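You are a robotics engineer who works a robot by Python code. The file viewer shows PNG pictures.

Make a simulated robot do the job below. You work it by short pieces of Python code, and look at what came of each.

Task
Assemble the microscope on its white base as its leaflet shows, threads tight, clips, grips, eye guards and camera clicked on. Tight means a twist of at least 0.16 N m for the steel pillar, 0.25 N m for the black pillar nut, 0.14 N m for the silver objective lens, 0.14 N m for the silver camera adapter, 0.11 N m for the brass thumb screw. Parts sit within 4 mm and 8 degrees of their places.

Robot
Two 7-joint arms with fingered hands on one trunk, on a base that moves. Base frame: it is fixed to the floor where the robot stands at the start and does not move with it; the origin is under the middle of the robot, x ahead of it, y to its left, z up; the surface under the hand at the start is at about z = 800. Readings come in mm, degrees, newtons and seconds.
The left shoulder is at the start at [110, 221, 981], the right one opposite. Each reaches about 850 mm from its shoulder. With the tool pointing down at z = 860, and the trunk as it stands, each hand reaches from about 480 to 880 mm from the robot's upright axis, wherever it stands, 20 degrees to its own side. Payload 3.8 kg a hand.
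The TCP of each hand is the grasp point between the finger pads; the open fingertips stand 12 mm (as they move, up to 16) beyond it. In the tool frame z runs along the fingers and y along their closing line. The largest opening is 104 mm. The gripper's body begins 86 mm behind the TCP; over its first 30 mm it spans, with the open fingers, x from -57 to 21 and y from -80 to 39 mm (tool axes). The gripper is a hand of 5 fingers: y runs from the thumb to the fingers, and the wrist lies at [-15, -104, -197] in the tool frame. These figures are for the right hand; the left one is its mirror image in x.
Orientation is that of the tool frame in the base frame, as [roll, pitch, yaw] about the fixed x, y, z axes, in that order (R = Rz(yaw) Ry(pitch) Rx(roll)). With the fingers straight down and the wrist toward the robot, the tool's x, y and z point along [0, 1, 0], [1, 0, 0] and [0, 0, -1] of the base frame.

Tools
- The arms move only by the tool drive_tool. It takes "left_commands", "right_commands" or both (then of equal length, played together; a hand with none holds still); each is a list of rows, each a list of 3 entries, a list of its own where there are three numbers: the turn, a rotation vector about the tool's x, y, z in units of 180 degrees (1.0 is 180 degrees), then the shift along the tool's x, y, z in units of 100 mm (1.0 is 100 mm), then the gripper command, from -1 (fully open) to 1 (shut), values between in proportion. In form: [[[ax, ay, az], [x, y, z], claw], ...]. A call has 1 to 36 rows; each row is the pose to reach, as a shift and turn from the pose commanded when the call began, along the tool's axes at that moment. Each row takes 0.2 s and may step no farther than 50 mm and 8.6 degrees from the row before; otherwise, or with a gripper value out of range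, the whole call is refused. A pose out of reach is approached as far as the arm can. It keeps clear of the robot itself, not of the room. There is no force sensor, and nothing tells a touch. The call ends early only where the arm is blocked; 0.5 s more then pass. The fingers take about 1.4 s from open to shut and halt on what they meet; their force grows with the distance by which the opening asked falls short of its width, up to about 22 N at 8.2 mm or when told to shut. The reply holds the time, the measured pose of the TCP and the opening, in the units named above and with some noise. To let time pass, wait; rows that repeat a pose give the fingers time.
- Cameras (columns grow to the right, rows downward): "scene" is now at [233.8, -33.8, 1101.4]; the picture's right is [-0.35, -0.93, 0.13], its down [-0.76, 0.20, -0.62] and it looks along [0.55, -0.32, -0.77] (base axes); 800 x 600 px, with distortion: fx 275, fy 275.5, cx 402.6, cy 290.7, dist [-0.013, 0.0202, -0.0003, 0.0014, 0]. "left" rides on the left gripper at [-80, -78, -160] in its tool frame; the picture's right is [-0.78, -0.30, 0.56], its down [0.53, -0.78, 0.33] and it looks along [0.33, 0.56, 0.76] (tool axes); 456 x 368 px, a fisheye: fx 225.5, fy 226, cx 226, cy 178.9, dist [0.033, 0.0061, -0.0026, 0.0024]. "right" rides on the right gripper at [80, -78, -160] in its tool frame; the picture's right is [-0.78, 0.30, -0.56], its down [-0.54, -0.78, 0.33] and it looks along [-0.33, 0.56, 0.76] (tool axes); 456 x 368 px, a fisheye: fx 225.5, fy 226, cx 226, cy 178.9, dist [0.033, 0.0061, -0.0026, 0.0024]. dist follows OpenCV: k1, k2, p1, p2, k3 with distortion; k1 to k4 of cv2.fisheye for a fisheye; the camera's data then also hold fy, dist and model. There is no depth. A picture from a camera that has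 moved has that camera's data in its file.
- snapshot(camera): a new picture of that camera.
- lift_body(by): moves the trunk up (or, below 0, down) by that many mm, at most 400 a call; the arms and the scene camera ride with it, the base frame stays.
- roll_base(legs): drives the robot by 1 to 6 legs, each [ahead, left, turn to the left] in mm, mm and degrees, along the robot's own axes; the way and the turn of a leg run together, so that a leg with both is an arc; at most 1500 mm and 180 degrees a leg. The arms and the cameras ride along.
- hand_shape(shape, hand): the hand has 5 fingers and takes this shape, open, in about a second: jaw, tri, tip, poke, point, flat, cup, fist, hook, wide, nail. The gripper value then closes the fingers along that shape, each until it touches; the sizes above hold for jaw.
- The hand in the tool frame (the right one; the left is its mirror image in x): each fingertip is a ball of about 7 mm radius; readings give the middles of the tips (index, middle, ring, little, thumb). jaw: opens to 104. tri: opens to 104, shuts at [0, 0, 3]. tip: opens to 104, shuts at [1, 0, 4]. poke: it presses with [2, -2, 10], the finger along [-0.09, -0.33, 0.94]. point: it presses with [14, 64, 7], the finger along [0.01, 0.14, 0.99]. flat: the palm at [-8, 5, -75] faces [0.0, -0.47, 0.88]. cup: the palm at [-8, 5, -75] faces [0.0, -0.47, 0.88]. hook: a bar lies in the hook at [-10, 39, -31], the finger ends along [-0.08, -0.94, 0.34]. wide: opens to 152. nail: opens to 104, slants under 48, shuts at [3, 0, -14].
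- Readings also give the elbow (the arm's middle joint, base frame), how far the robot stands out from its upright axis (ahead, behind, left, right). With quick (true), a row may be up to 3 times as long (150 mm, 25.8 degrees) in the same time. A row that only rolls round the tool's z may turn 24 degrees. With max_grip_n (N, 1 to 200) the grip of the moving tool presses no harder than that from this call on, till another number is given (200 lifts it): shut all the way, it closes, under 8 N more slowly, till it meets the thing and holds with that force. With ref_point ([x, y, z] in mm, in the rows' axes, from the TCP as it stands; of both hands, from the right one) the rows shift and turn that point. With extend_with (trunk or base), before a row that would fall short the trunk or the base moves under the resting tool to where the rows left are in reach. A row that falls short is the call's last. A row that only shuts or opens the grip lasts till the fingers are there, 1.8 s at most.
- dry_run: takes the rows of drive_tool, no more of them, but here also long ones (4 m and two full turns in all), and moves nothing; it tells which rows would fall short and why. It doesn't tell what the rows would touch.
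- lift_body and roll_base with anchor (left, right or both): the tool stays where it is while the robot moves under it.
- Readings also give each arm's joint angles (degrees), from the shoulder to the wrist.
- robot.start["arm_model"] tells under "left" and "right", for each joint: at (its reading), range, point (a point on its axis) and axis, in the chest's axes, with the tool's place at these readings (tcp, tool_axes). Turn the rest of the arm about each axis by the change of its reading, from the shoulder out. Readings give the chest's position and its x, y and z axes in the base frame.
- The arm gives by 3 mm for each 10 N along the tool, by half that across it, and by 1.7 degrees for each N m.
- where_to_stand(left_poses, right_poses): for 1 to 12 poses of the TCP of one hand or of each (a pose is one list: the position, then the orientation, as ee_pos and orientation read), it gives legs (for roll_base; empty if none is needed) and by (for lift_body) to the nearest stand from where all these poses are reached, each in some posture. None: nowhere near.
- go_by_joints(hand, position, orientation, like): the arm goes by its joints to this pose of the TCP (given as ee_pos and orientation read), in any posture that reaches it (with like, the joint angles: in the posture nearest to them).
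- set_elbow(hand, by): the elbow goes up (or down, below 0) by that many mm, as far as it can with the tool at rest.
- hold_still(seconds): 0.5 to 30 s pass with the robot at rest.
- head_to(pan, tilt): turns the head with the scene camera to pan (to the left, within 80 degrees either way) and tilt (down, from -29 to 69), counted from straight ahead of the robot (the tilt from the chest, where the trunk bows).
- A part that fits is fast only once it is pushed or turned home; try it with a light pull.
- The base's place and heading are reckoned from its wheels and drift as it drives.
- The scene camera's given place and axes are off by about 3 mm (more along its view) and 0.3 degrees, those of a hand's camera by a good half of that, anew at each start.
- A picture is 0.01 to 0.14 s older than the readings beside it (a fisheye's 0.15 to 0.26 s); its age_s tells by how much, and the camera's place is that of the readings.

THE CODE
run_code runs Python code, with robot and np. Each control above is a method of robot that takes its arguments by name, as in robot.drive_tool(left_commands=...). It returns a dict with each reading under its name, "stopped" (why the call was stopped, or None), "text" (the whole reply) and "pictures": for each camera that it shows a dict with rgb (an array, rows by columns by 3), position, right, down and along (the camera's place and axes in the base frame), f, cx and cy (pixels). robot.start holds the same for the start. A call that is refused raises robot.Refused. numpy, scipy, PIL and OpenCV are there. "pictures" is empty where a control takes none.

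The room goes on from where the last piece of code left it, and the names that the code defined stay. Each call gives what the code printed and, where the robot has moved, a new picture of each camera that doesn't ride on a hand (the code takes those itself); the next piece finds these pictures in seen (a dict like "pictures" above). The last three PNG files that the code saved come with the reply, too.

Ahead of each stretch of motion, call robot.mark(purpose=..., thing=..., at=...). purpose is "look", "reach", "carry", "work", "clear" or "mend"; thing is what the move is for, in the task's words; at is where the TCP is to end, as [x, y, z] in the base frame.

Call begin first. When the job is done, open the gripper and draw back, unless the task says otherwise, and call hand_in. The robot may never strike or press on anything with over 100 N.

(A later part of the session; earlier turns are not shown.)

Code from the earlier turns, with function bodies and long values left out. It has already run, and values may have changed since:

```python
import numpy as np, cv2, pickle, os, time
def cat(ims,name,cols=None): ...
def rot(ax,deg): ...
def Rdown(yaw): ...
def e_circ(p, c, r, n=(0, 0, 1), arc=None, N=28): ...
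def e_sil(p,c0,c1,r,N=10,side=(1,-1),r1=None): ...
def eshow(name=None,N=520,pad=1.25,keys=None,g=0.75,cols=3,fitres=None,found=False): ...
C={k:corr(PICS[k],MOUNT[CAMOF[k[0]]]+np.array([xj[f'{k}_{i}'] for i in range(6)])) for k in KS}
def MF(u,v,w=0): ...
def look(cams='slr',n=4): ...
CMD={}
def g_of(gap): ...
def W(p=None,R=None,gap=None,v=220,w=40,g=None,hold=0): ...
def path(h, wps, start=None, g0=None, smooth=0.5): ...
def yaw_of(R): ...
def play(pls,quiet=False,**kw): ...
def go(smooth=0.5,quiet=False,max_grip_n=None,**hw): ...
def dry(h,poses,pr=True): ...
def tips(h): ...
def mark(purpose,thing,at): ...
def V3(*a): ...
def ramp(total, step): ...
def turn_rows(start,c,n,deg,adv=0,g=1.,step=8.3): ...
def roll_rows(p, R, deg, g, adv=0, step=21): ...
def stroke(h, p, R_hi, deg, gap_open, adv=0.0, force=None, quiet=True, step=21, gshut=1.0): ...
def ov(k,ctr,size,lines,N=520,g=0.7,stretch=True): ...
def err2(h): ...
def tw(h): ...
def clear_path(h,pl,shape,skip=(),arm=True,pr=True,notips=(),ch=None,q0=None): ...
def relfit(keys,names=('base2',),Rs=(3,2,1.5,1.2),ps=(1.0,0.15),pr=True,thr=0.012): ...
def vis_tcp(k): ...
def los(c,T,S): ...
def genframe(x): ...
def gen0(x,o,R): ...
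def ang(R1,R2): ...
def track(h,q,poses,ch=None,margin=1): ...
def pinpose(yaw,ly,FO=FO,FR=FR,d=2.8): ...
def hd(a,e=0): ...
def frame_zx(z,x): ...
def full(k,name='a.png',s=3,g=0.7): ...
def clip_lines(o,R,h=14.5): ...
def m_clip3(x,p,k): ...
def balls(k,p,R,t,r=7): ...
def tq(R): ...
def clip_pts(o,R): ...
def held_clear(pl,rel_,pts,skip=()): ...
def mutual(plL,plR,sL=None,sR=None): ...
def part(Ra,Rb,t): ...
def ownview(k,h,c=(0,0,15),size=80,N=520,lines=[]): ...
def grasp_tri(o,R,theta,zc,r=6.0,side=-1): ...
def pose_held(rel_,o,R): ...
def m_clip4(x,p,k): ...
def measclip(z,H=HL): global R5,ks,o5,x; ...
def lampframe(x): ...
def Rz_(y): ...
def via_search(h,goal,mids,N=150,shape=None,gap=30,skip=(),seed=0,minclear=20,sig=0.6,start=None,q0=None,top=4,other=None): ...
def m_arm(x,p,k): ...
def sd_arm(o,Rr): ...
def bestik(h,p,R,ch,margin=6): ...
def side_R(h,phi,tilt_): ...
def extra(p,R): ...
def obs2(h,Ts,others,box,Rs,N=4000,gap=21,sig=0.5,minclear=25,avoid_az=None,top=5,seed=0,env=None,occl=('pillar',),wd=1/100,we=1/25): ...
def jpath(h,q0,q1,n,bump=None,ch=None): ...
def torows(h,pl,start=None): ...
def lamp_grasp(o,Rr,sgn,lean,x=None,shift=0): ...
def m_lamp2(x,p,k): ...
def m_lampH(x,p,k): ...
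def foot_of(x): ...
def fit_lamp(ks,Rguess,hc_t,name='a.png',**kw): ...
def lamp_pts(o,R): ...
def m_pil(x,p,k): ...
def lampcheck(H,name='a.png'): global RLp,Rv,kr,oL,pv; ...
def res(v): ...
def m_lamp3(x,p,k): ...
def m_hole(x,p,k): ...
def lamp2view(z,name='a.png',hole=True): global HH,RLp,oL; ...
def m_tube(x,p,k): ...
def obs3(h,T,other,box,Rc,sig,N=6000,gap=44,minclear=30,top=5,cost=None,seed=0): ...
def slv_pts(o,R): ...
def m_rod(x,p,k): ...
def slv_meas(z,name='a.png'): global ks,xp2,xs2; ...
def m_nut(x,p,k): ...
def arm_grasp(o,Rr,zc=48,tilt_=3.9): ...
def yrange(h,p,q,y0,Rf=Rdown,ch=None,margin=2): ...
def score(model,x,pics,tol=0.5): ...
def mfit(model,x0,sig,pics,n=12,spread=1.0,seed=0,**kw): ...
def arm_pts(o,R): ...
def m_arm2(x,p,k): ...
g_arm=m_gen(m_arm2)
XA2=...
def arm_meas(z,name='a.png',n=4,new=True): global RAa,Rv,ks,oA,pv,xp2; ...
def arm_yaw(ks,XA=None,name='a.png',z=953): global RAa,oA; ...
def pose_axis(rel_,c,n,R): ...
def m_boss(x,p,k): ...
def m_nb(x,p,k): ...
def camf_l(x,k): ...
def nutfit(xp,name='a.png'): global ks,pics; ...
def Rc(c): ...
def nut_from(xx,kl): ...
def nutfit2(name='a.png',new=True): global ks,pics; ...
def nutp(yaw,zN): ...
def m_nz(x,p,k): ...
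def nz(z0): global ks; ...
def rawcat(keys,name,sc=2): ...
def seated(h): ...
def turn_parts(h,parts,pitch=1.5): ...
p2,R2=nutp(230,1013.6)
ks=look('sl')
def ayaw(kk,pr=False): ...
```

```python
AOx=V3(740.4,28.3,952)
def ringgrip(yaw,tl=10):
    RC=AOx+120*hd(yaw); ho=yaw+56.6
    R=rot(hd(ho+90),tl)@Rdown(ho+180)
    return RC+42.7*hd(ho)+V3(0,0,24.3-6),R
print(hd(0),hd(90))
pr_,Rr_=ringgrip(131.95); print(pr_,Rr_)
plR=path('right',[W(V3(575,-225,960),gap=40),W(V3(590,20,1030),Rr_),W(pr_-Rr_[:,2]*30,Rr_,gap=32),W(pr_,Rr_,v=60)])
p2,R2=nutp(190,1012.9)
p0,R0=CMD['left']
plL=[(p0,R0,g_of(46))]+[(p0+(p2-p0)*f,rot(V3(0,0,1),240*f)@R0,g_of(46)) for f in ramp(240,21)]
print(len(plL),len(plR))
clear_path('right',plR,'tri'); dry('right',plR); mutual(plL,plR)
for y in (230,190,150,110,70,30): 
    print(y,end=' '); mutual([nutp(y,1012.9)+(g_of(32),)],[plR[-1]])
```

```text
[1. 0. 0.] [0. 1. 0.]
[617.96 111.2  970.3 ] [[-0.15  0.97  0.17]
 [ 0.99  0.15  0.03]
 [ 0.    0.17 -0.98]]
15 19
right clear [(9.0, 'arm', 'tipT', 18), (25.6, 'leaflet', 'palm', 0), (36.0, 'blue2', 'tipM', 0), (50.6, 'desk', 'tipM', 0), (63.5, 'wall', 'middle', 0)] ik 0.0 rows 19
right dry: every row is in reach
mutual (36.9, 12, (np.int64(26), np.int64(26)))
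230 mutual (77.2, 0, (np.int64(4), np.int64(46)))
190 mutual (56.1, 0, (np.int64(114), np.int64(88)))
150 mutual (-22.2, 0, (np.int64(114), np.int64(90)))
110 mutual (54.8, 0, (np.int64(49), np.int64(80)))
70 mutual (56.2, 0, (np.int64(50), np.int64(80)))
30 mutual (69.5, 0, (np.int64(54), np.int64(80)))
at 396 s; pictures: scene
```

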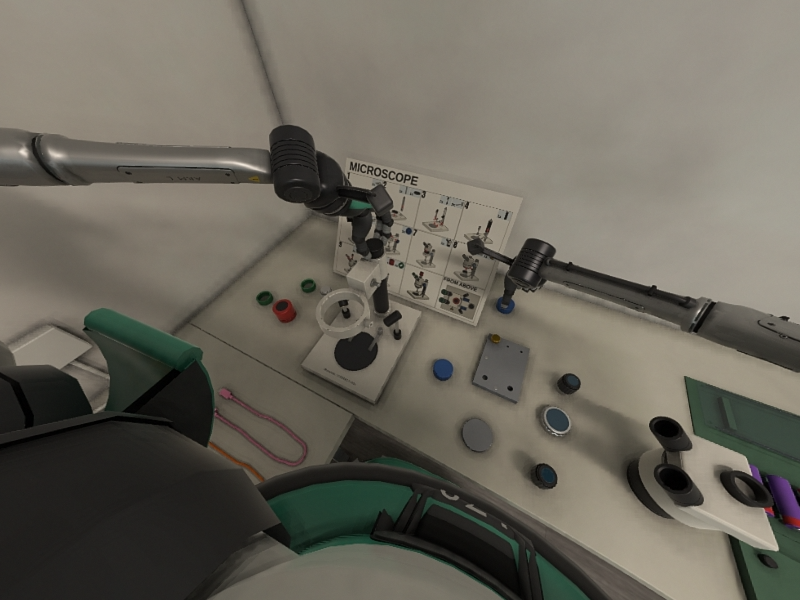

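```python
p2,R2=nutp(120,1012.9)
plL=[(p0,R0,g_of(46))]+[(p0+(p2-p0)*f,rot(V3(0,0,1),170*f)@R0,g_of(46)) for f in ramp(170,21)]
plL2=plL+[plL[-1]]*(len(plR)-len(plL))+[nutp(y,1012.9)+(g_of(32),) for y in range(110,-21,-10)]
mutual(plL2,plR)
for n in (12,19,24,28): mutual(plL2[:n],plR[:n])
print(los)
```

```text
mutual (40.2, 12, (np.int64(49), np.int64(26)))
mutual (52.4, 11, (np.int64(49), np.int64(26)))
mutual (40.2, 12, (np.int64(49), np.int64(26)))
mutual (40.2, 12, (np.int64(49), np.int64(26)))
mutual (40.2, 12, (np.int64(49), np.int64(26)))
<function los at 0x7f5cb828c540>
at 396 s; pictures: none, as the robot has not moved
```

```python
mark('reach','focus arm',pr_)
plR=path('right',[W(V3(575,-225,960),gap=40),W(V3(585,20,1030),Rr_),W(pr_-Rr_[:,2]*22,Rr_,gap=32)])
play({'left':plL,'right':plR})
ks=look('sr'); relfit(ks[:1],names=('base2','sleeve','cam','blue1')); relfit(ks[1:],names=('base2','sleeve'))
xa=gen0(XA2,V3(740.4,28.3,951.5),Rz_(131.95))
L=[e[0] for e in g_arm(xa,C[ks[1]],ks[1])]
cat([ov(k,pr_,240,L+[np.array([pr_])],N=700) for k in ks],'a.png',2)
```

```text
l t 400.2 p [ 740.14   27.77 1027.59] z [-0.001, -0.002, -1.0] yaw 119.9 err [-0.56 -0.43 -0.01] [-0.14  0.04 -0.09] gap 45.3 q [109, 36, -119, 81, -59, 108, 23] elb [714, 242, 1306]
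r t 400.2 p [611.69 111.79 992.89] z [0.171, 0.028, -0.985] yaw 8.6 err [-2.49  1.16  0.93] [0.1  0.01 0.06] gap 30.4 q [84, 6, -99, 118, 34, -66, 73] elb [338, -219, 1206]
s133 [-0.52  0.22  0.08  0.05  0.01 -0.  ] n 128 / 210 med 0.12
r133 [-0.26 -0.07  1.28 -0.02  0.03  0.2 ] n 71 / 140 med 0.15
at 400 s; pictures: scene, a.png
```

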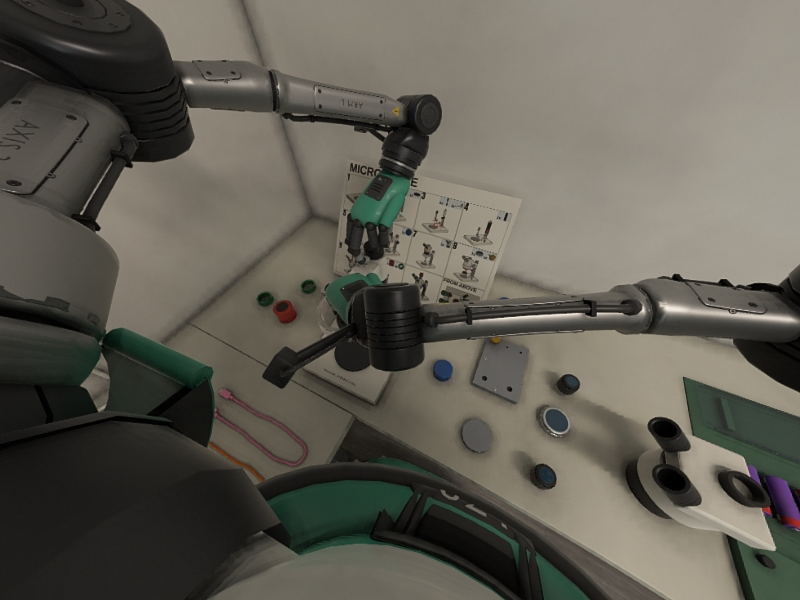

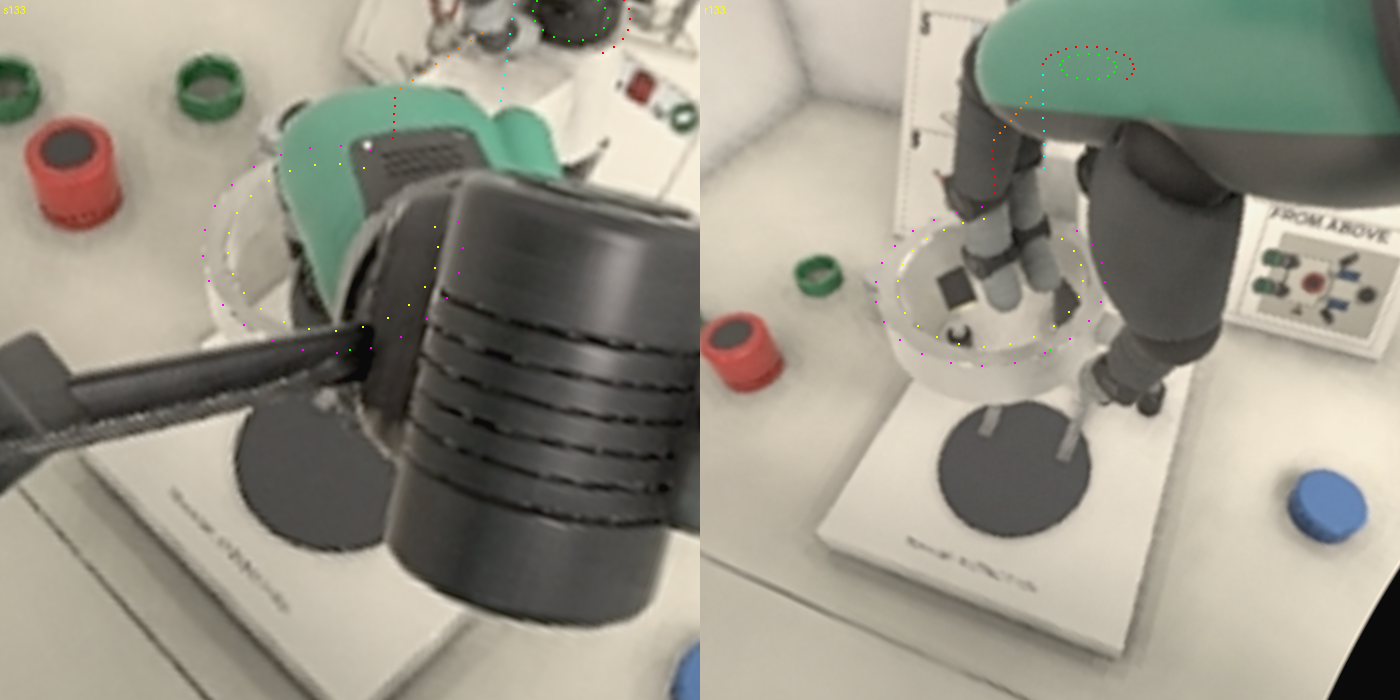

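```python
def m_ringy(x,p,k):
    RC=V3(x['ox'],x['oy'],x['oz'])+119.8*hd(x['yaw']); n=V3(0,0,1)
    if k[0]=='r':
        return [e_circ(p,RC+n*24.3,47.1,n,arc=(-150,20),N=36),e_circ(p,RC+n*24.3,38.2,n,arc=(-130,40),N=36),e_circ(p,RC,47.1,n,arc=(-60,20),N=24),e_sil(p,RC+n*3,RC+n*21,47.1,N=5,side=(-1,))]
    return [e_circ(p,RC+n*24.3,47.1,n,arc=(-140,-50),N=24),e_circ(p,RC+n*24.3,38.2,n,arc=(-130,-50),N=24)]
def ringy(kk,y0=133,name='a.png'):
    x=mfit(m_ringy,dict(ox=740.4,oy=28.4,oz=952,yaw=y0),dict(ox=0.3,oy=0.3,oz=1,yaw=1.5),{k:C[k] for k in kk},n=6,spread=0.8,Rs=(2.5,1.5,1.2))
    if name: eshow(name,N=700)
    return x
ks=look('sr'); relfit(ks[:1],names=('base2','cam','blue1')); relfit(ks[1:],names=('base2','cam','blue1'))
xr=ringy(ks)
```

```text
s134 [-0.25  0.13  0.22  0.04 -0.    0.01] n 123 / 182 med 0.11
r134 [-0.81  0.    1.63  0.03  0.1   0.05] n 128 / 182 med 0.19
ox=740.18±0.27 oy=28.18±0.26 oz=951.48±0.41 yaw=132.20±0.19
   {'s134': (22, 24, 0.28), 'r134': (48, 53, 0.22)}
score (54, 77)
at 400 s; pictures: a.png
```

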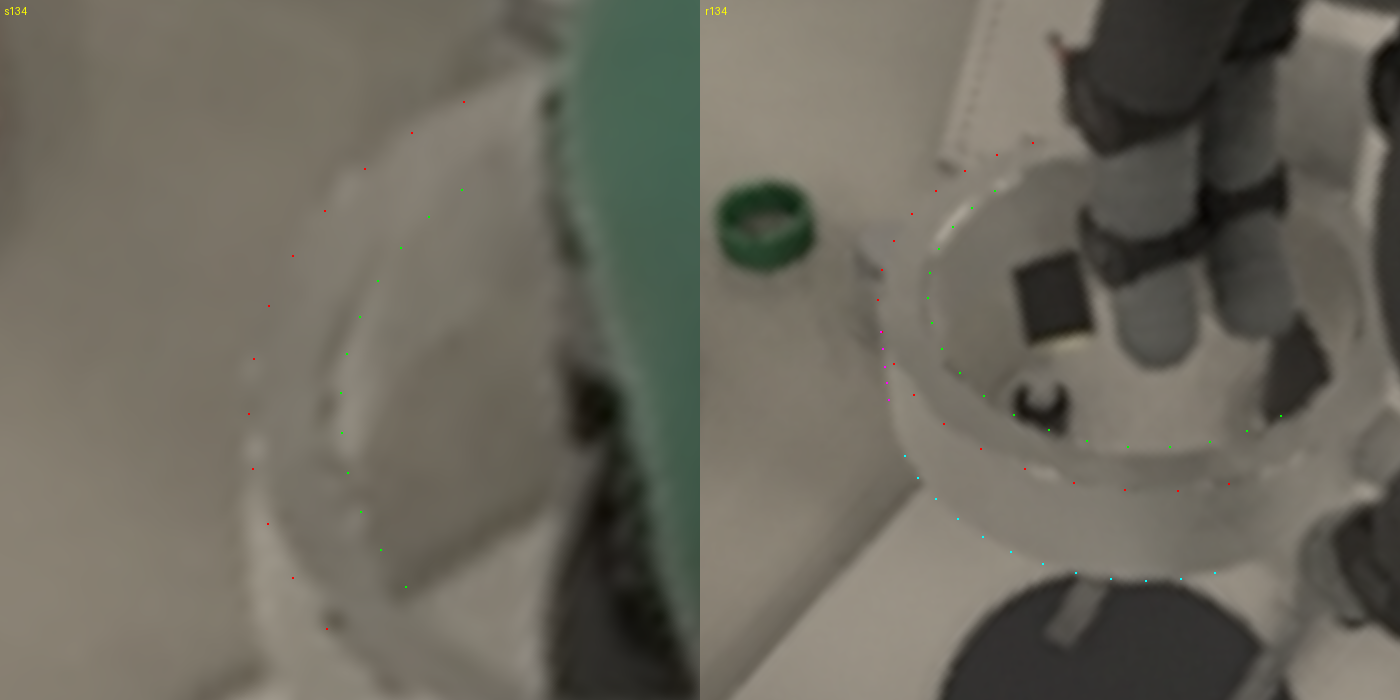

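```python
pv,Rv=vis_tcp(ks[1]); ev=pv-CMD['right'][0]; print(ev, np.mean([q[0] for q in err2('right')],0))
ev=0.5*(ev+np.mean([q[0] for q in err2('right')],0))
pr_,Rr_=ringgrip(132.2)
# two fingers lie inside a concave wall: the pinch's middle is about 0.6 mm inward
pr_=pr_+0.6*hd(8.8)-ev
go(right=[W(pr_,Rr_,v=70)],max_grip_n=5)
play({'right':[(pr_,Rr_,1.0)]},max_grip_n=5); tw('right')
ks=look('sr'); relfit(ks[:1],names=('base2','cam','blue1')); relfit(ks[1:],names=('base2','cam','blue1'))
xr=ringy(ks)
```

```text
[-3.18  0.81  0.81] [-3.6   0.57  1.69]
r t 401.6 p [618.99 111.03 969.69] z [0.171, 0.028, -0.985] yaw 8.6 err [-2.59  0.97  0.64] [ 0.1   0.02 -0.19] gap 30.4 q [82, 5, -101, 114, 30, -64, 73] elb [337, -215, 1192]
r t 403.3 p [619.3  110.73 969.59] z [0.171, 0.031, -0.985] yaw 9.0 err [-2.28  0.67  0.54] [0.2  0.03 0.21] gap 1.0 q [82, 5, -101, 114, 31, -63, 73] elb [336, -214, 1192]
   lag deg [0.17 0.09 0.09] pos [-2.39  0.29  1.01] gap 1.0 tips [  9.9   7.1   5.   -7.7   7.3   4.4   0.2 -13.4   4.1]
s135 [-0.33  0.29  0.29  0.05  0.   -0.01] n 128 / 182 med 0.12
r135 [-1.2  -1.26  0.95 -0.08  0.35  0.33] n 133 / 182 med 0.27
ox=740.41±0.27 oy=28.40±0.26 oz=951.95±0.40 yaw=132.68±0.19
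   {'s135': (22, 24, 0.32), 'r135': (42, 53, 0.24)}
score (40, 77)
at 403 s; pictures: scene, a.png
```

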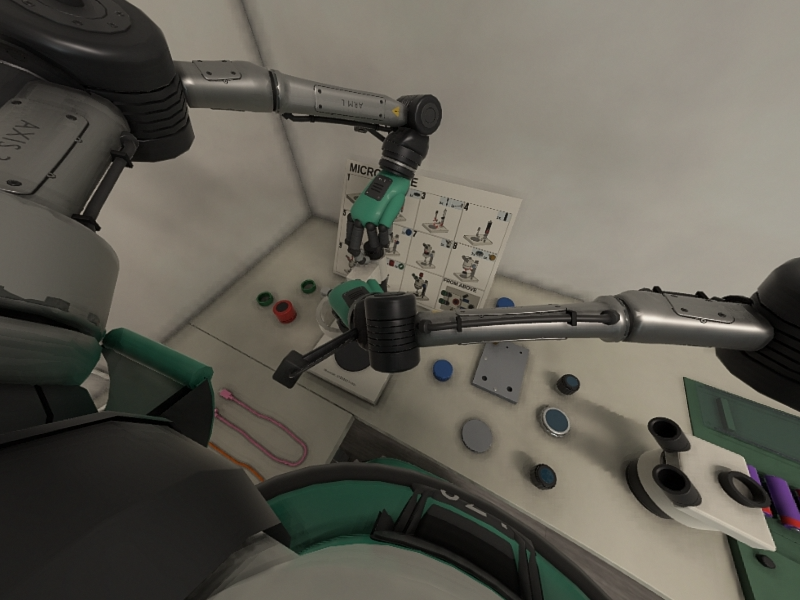

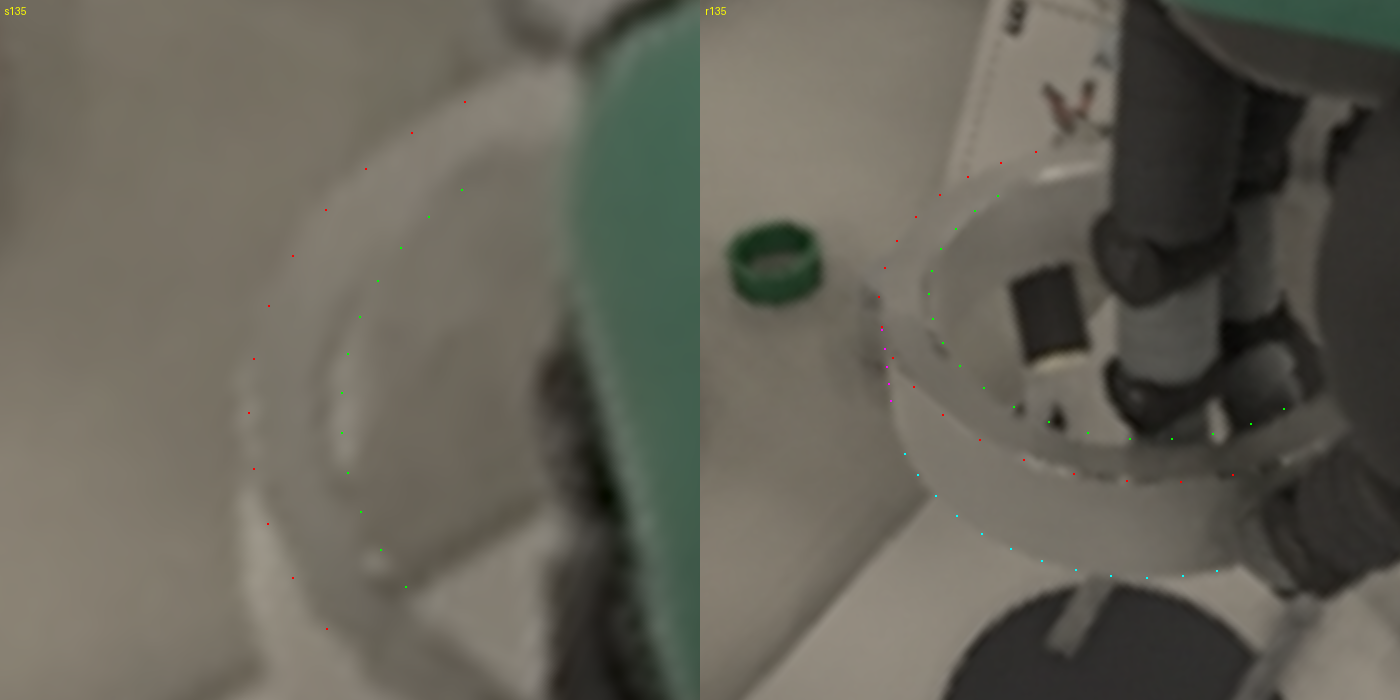

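```python
mark('work','focus arm',CMD['right'][0]+2*hd(-136.6))
play({'right':turn_rows(CMD['right'],AOx,(0,0,1),1.0)*2},max_grip_n=8); tw('right')
def chk_ring():
    global ks
    ks=look('sr'); relfit(ks[:1],names=('base2','cam','blue1')); relfit(ks[1:],names=('base2','cam','blue1'))
    return ringy(ks)
xr=chk_ring()
```

```text
r t 404.4 p [619.8  109.83 971.59] z [0.17, 0.036, -0.985] yaw 9.6 err [-0.37  1.86  2.54] [ 0.39  0.07 -0.09] gap 0.9 q [82, 6, -101, 115, 31, -62, 72] elb [333, -218, 1193]
   lag deg [-0.16 -0.19 -0.19] pos [-0.96  1.43  2.34] gap 0.9 tips [  8.9   7.1   4.3  -7.7   7.3   4.4   1.4 -13.4   3.5]
s136 [-0.28  0.29  0.31  0.06 -0.01 -0.01] n 130 / 182 med 0.12
r136 [-2.22  0.    1.16  0.13  0.1   0.07] n 134 / 182 med 0.23
ox=740.37±0.27 oy=28.42±0.26 oz=951.92±0.38 yaw=132.65±0.19
   {'s136': (23, 24, 0.23), 'r136': (43, 53, 0.21)}
score (48, 77)
at 404 s; pictures: scene, a.png
```

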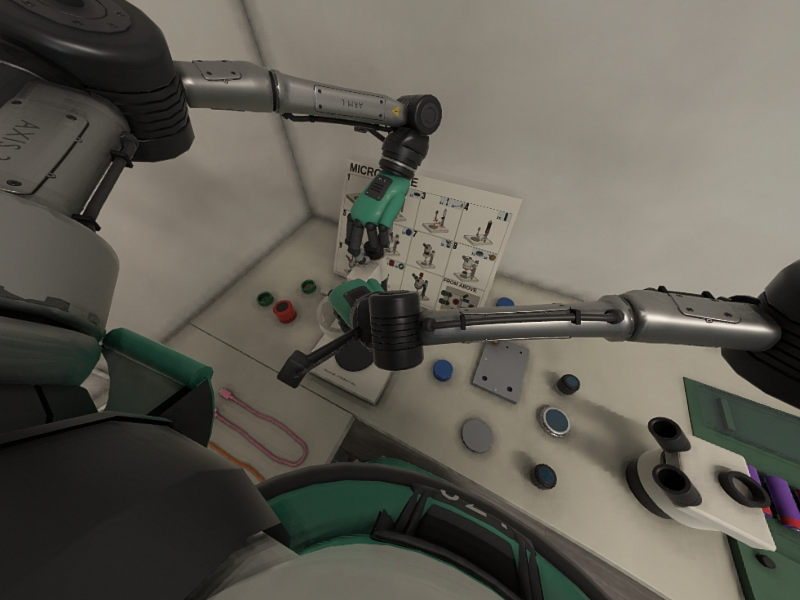

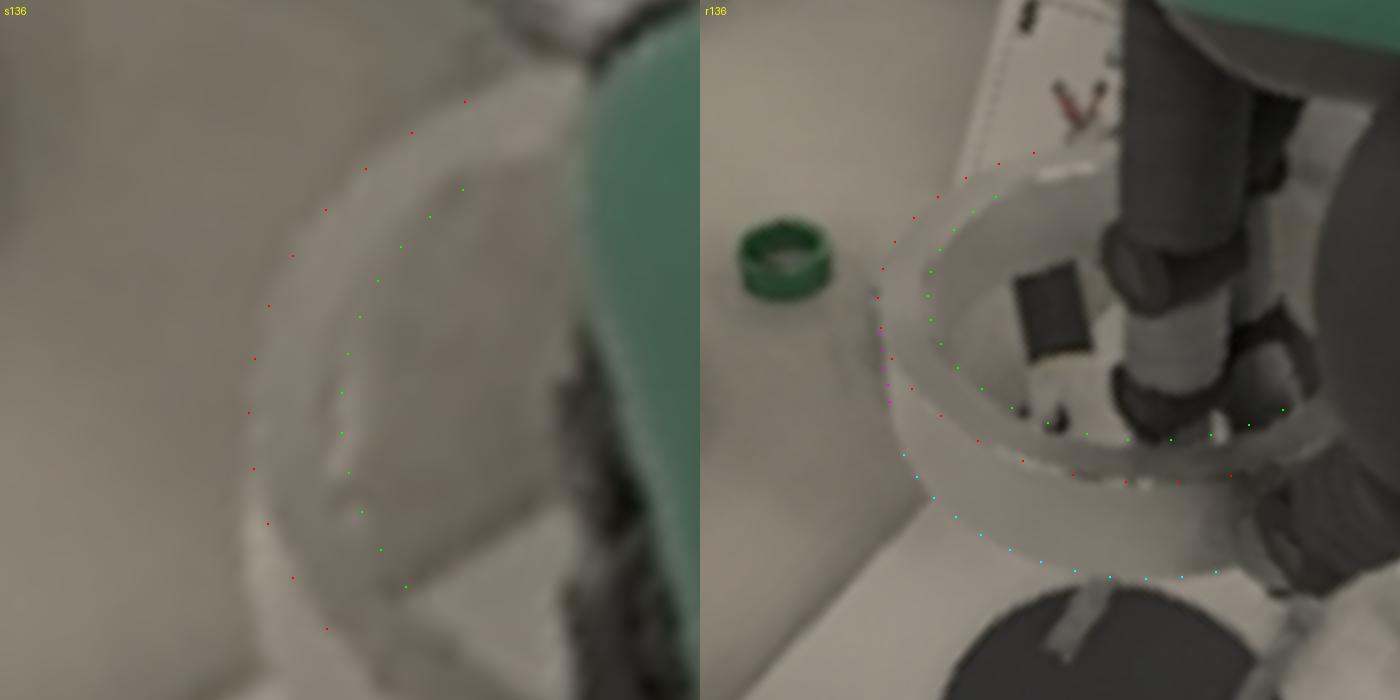

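```python
for k in ['r134','r135','r136']:
    pv,Rv=vis_tcp(k); print(k,pv,yaw_of(Rv),Rv[:,2], C[k]['read']['right_ee_pos'] if 'read' in C[k] else '')
print(CMD['right'][0]); 
for i in range(3): print(err2('right'))
RC=AOx+119.8*hd(132.65)
pv,Rv=vis_tcp('r136')
for t in tips('right')[[0,1,4]]:
    q=pv+Rv@t; print(q, np.linalg.norm((q-RC)[:2]))
cat([ov(k,pv,90,[],N=640) for k in ['r135','r136']],'a.png',2)
```

```text
r134 [611.   111.44 992.78] 8.435831036330672 [ 0.17  0.03 -0.98] [612.8, 111.9, 994.5]
r135 [620.29 110.82 970.  ] 8.47006481660473 [ 0.17  0.03 -0.98] [620.4, 110.8, 971.2]
r136 [619.56 110.45 970.34] 9.594241592245025 [ 0.17  0.03 -0.98] [620.9, 109.9, 973.2]
[620.17 107.98 969.05]
((array([-0.37,  1.86,  2.54]), array([ 0.39,  0.07, -0.09])), (array([-1.15,  1.03,  3.06]), array([ 0.28,  0.08, -0.14])), (array([-1.35,  1.39,  1.43]), array([ 0.35,  0.08, -0.13])))
((array([-0.37,  1.86,  2.54]), array([ 0.39,  0.07, -0.09])), (array([-1.15,  1.03,  3.06]), array([ 0.28,  0.08, -0.14])), (array([-1.35,  1.39,  1.43]), array([ 0.35,  0.08, -0.13])))
((array([-0.37,  1.86,  2.54]), array([ 0.39,  0.07, -0.09])), (array([-1.15,  1.03,  3.06]), array([ 0.28,  0.08, -0.14])), (array([-1.35,  1.39,  1.43]), array([ 0.35,  0.08, -0.13])))
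[625.7  120.53 967.4 ] 33.78128036883489
[628.7  104.21 967.25] 32.88566686581185
[606.93 109.75 964.54] 52.730399023849955
at 404 s; pictures: a.png
```

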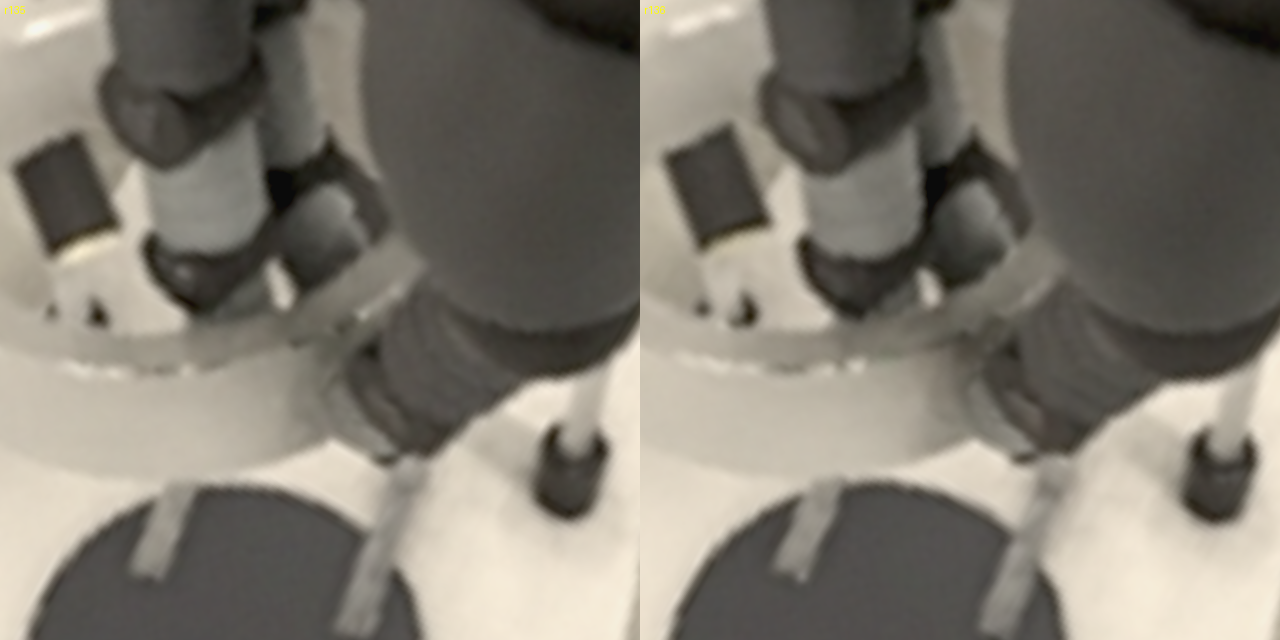

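```python
mark('work','pillar nut',CMD['left'][0])
print('free',end=''); l0=tw('left')
p,R=CMD['left']
play({'left':[(p,R,1.0)]},max_grip_n=18,quiet=True); print('gripped',end=''); tw('left')
for i in range(3):
    p,R=CMD['left']
    play({'left':roll_rows(p,R,10,1.0,0.03)},quiet=True); print('yaw %.0f'%yaw_of(CMD['left'][1]),end=''); l=tw('left')
    if l-l0>0.45 or abs(tips('left')[4][0])>4: break
xr=chk_ring(); tw('right')
```

```text
free   lag deg [-0.09 -0.23 -0.11] pos [-0.95  0.58 -0.69] gap 45.3 tips [ -8.6  29.5   3.7   9.1  30.5   4.1  -0.3 -31.    3.4]
gripped   lag deg [-0.09 -0.24 -0.09] pos [-0.85  0.42 -0.99] gap 30.6 tips [ -8.9  21.9   4.4   8.8  20.7   4.4  -0.2 -24.1   2.7]
yaw 110   lag deg [ 0.01 -0.04  0.12] pos [-1.26  0.06 -0.69] gap 29.8 tips [ -8.9  21.9   4.4  10.2  21.1   4.2  -2.9 -22.8   3.3]
yaw 100   lag deg [0.21 0.19 0.28] pos [-0.88 -0.   -0.57] gap 28.2 tips [ -8.   21.9   3.5  10.2  21.1   4.2  -2.  -23.1   2.9]
yaw 90   lag deg [0.41 0.49 0.5 ] pos [-1.    0.17 -0.67] gap 28.6 tips [ -8.   21.9   3.5   8.9  21.4   4.3  -0.6 -22.3   3.3]
s137 [-0.31  0.28  0.16  0.06 -0.   -0.01] n 133 / 182 med 0.11
r137 [-2.09  0.07  1.19  0.11  0.09  0.09] n 129 / 182 med 0.25
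ox=740.50±0.27 oy=28.31±0.26 oz=951.64±0.38 yaw=132.60±0.19
   {'s137': (22, 24, 0.26), 'r137': (43, 53, 0.22)}
score (49, 77)
   lag deg [-0.13 -0.2  -0.19] pos [-0.9   1.4   2.37] gap 0.5 tips [  8.9   7.1   4.3  -7.7   7.3   4.4   1.4 -13.4   3.5]
at 409 s; pictures: scene, a.png
```

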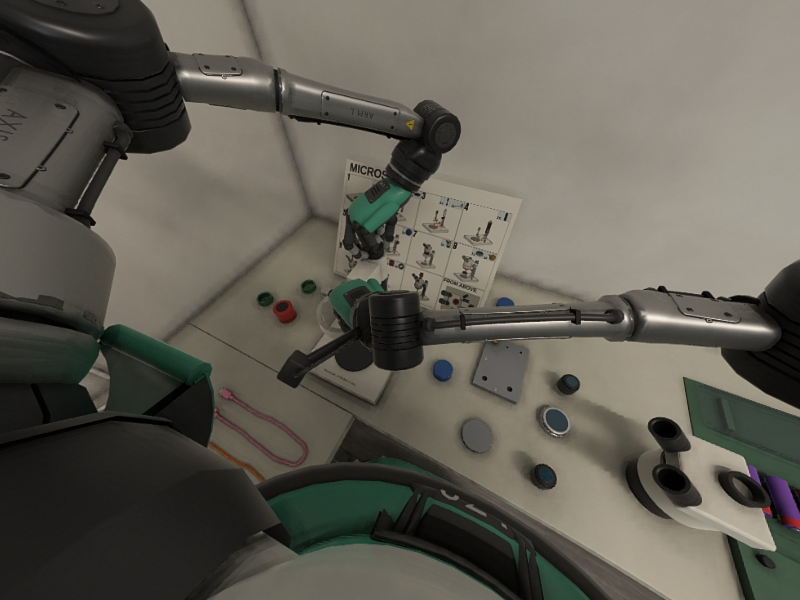

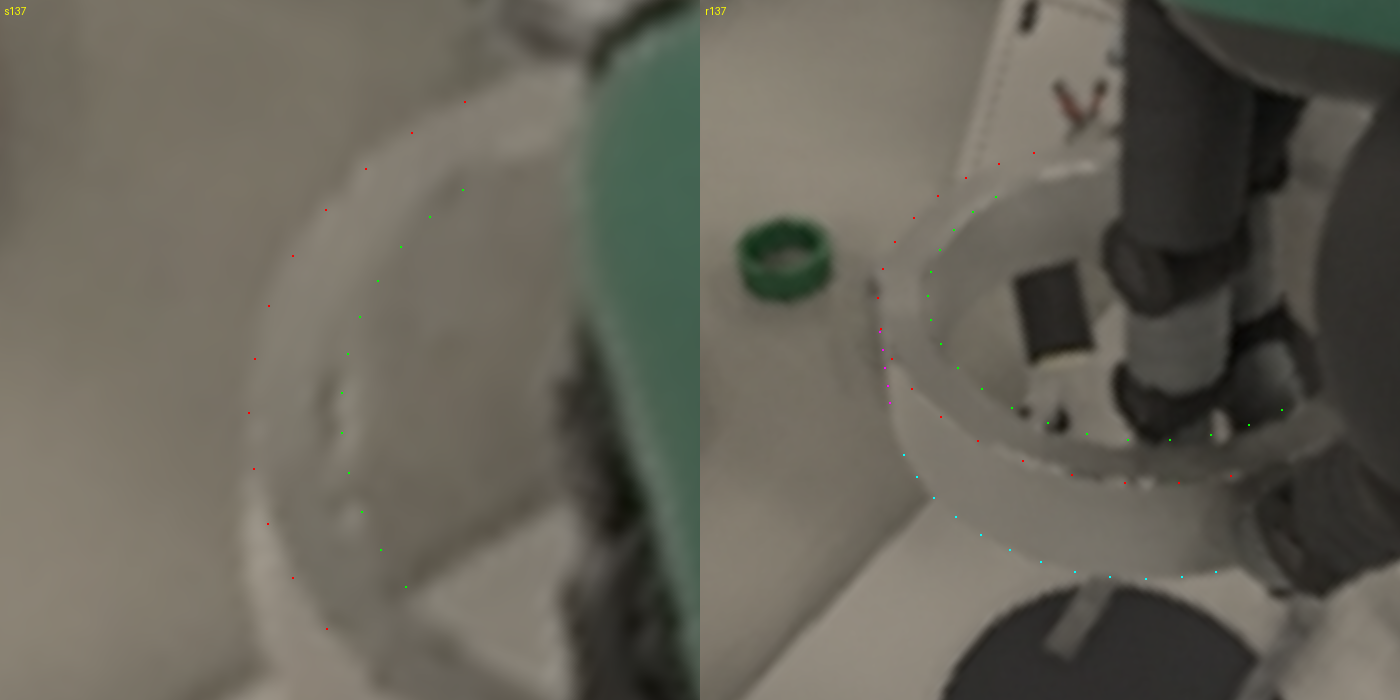

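```python
p,R=CMD['left']
play({'left':roll_rows(p,R,8,1.0,0.03)},quiet=True); print('yaw %.0f'%yaw_of(CMD['left'][1]),end=''); l=tw('left')
xr=chk_ring(); tw('right')
```

```text
yaw 82   lag deg [0.71 0.44 0.61] pos [-0.62 -0.18 -0.46] gap 28.6 tips [ -8.   21.9   3.5   8.9  21.4   4.3  -0.3 -22.    2.3]
s138 [-0.33  0.24  0.34  0.05 -0.01 -0.01] n 129 / 182 med 0.11
r138 [-1.75  0.    1.3   0.09  0.05  0.1 ] n 129 / 182 med 0.26
ox=740.57±0.27 oy=28.22±0.26 oz=951.51±0.38 yaw=132.73±0.19
   {'s138': (23, 24, 0.18), 'r138': (47, 53, 0.26)}
score (51, 77)
   lag deg [-0.13 -0.19 -0.19] pos [-0.9   1.46  2.28] gap 1.4 tips [  8.9   7.1   4.3  -7.7   7.3   4.4   0.  -13.4   3.6]
at 409 s; pictures: scene, a.png
```

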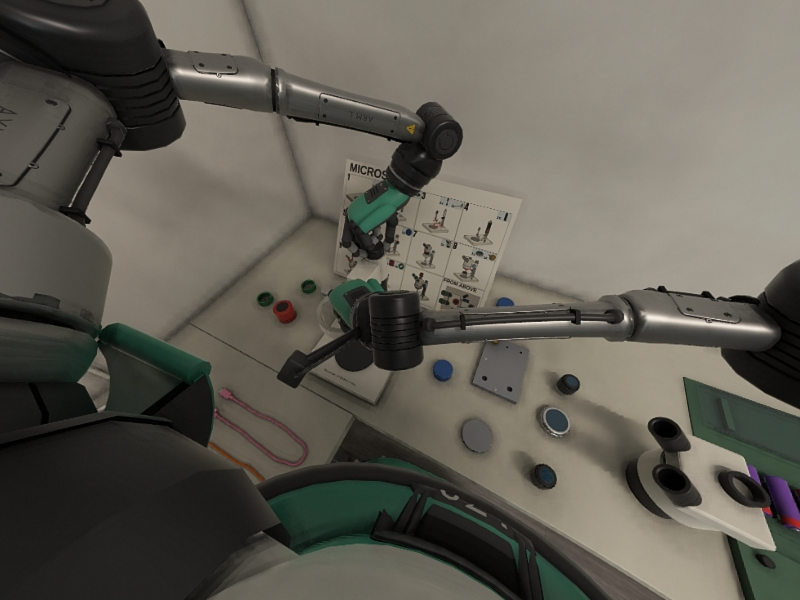

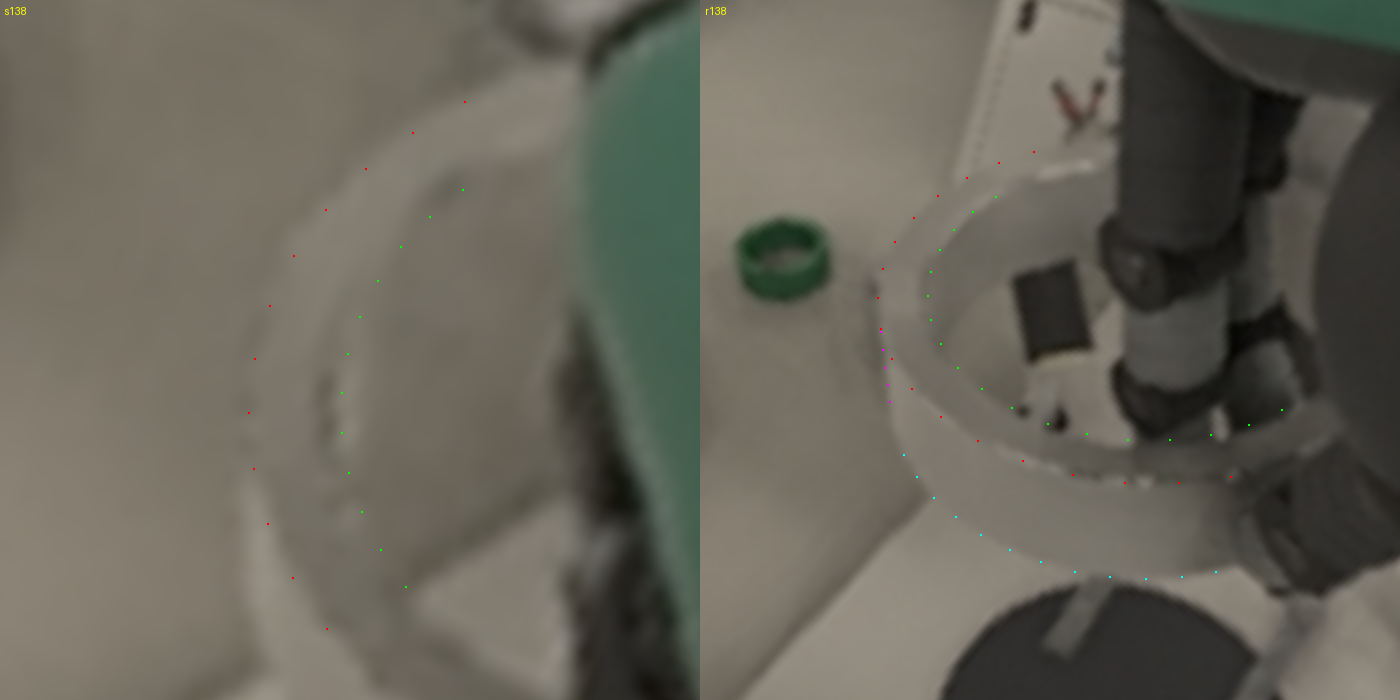

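```python
mark('clear','pillar nut',CMD['left'][0]+V3(0,0,40))
p,R=CMD['left']
play({'left':[(p,R,g_of(52))]},quiet=True); l1=tw('left'); print((l-l1),(l-l1)/1.7)
```

```text
lag deg [ 0.11 -0.04  0.13] pos [-0.68  0.35  0.08] gap 52.6 tips [ -8.7  33.5   4.1   8.8  34.    3.5   0.3 -34.7   2.9]
0.5224600319720675 0.3073294305718044
at 411 s; pictures: scene
```

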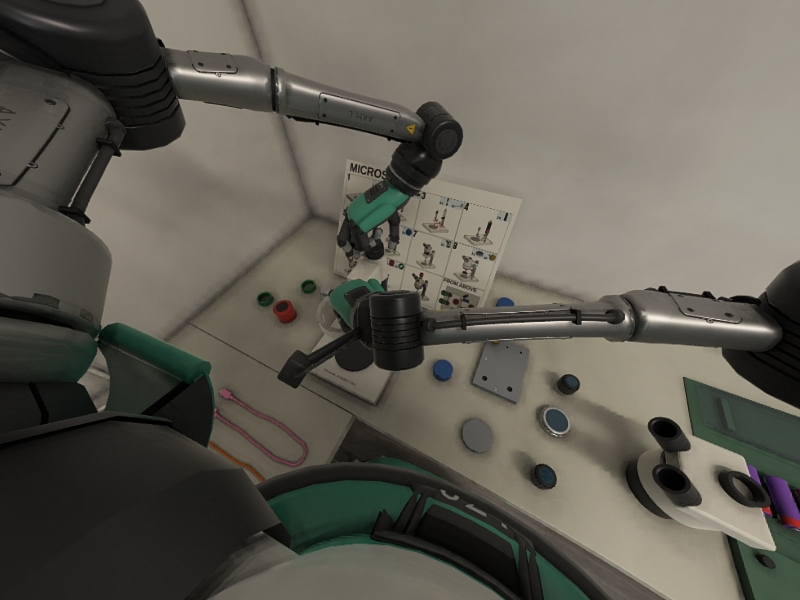

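```python
mark('work','pillar nut',CMD['left'][0])
p,R=CMD['left']
play({'left':[(p,R,1.0)]+roll_rows(p,R,10,1.0,0.02)},max_grip_n=22,quiet=True); print('yaw %.0f'%yaw_of(CMD['left'][1]),end=''); l=tw('left')
for i in range(3):
    if l-l1>0.66 or abs(tips('left')[4][0])>4: break
    p,R=CMD['left']
    play({'left':roll_rows(p,R,6,1.0,0.02)},quiet=True); print('yaw %.0f'%yaw_of(CMD['left'][1]),end=''); l=tw('left')
xr=chk_ring(); tw('right')
```

```text
yaw 72   lag deg [0.31 0.23 0.4 ] pos [-1.56  0.09 -1.5 ] gap 28.5 tips [ -8.3  21.4   3.7  10.4  21.1   4.6  -4.3 -23.1   2.3]
s139 [-0.6   0.44 -0.13  0.05  0.02  0.02] n 132 / 182 med 0.14
r139 [-2.15 -0.14  1.6   0.08  0.08  0.07] n 129 / 182 med 0.22
ox=740.31±0.27 oy=28.32±0.26 oz=951.76±0.39 yaw=132.91±0.19
   {'s139': (22, 24, 0.26), 'r139': (41, 53, 0.24)}
score (49, 77)
   lag deg [-0.13 -0.19 -0.2 ] pos [-1.25  0.89  2.35] gap 1.5 tips [  8.9   7.1   4.3  -7.7   7.3   4.4   0.  -13.4   3.6]
at 414 s; pictures: scene, a.png
```

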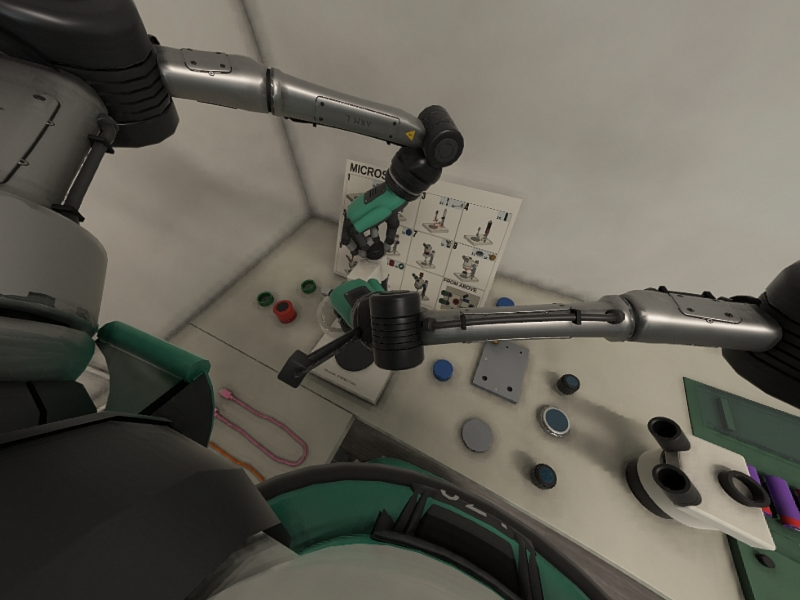

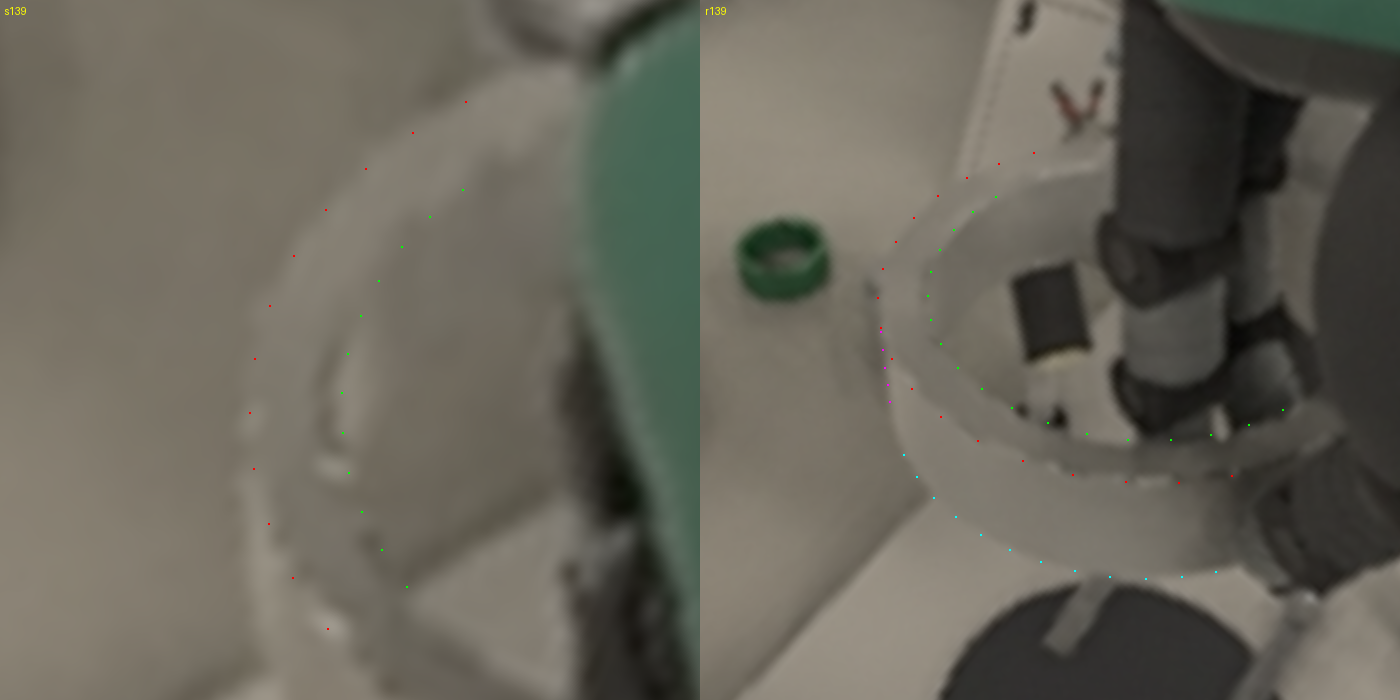

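```python
for i in range(3):
    p,R=CMD['left']
    play({'left':roll_rows(p,R,7,1.0,0.02)},quiet=True); print('yaw %.0f'%yaw_of(CMD['left'][1]),end=''); l=tw('left')
    if l-l1>0.66 or abs(tips('left')[4][0])>6.5: break
xr=chk_ring(); tw('right')
```

```text
yaw 65   lag deg [0.71 0.64 0.65] pos [-0.97  0.26 -0.88] gap 28.6 tips [ -8.3  21.4   3.7  10.4  21.1   4.6  -4.3 -23.1   2.3]
yaw 58   lag deg [0.71 0.58 0.81] pos [-0.21 -0.26 -0.61] gap 28.6 tips [ -8.3  21.4   3.7  10.4  21.1   4.6  -3.2 -23.2   3.5]
yaw 51   lag deg [0.71 0.81 0.71] pos [-0.52 -0.49 -0.77] gap 28.7 tips [ -8.3  21.4   3.7  10.4  21.1   4.6  -2.3 -23.2   2.9]
s140 [-0.25  0.32  0.21  0.05 -0.01 -0.01] n 127 / 182 med 0.12
r140 [-1.78 -0.1   1.6   0.07  0.02  0.09] n 133 / 182 med 0.23
ox=740.40±0.27 oy=28.39±0.26 oz=952.36±0.39 yaw=132.83±0.19
   {'s140': (24, 24, 0.19), 'r140': (43, 53, 0.3)}
score (48, 77)
   lag deg [-0.13 -0.24 -0.23] pos [-0.92  1.26  2.46] gap 1.5 tips [ 10.1   7.5   4.9  -8.9   7.2   4.1   0.9 -13.    3. ]
at 416 s; pictures: scene, a.png
```

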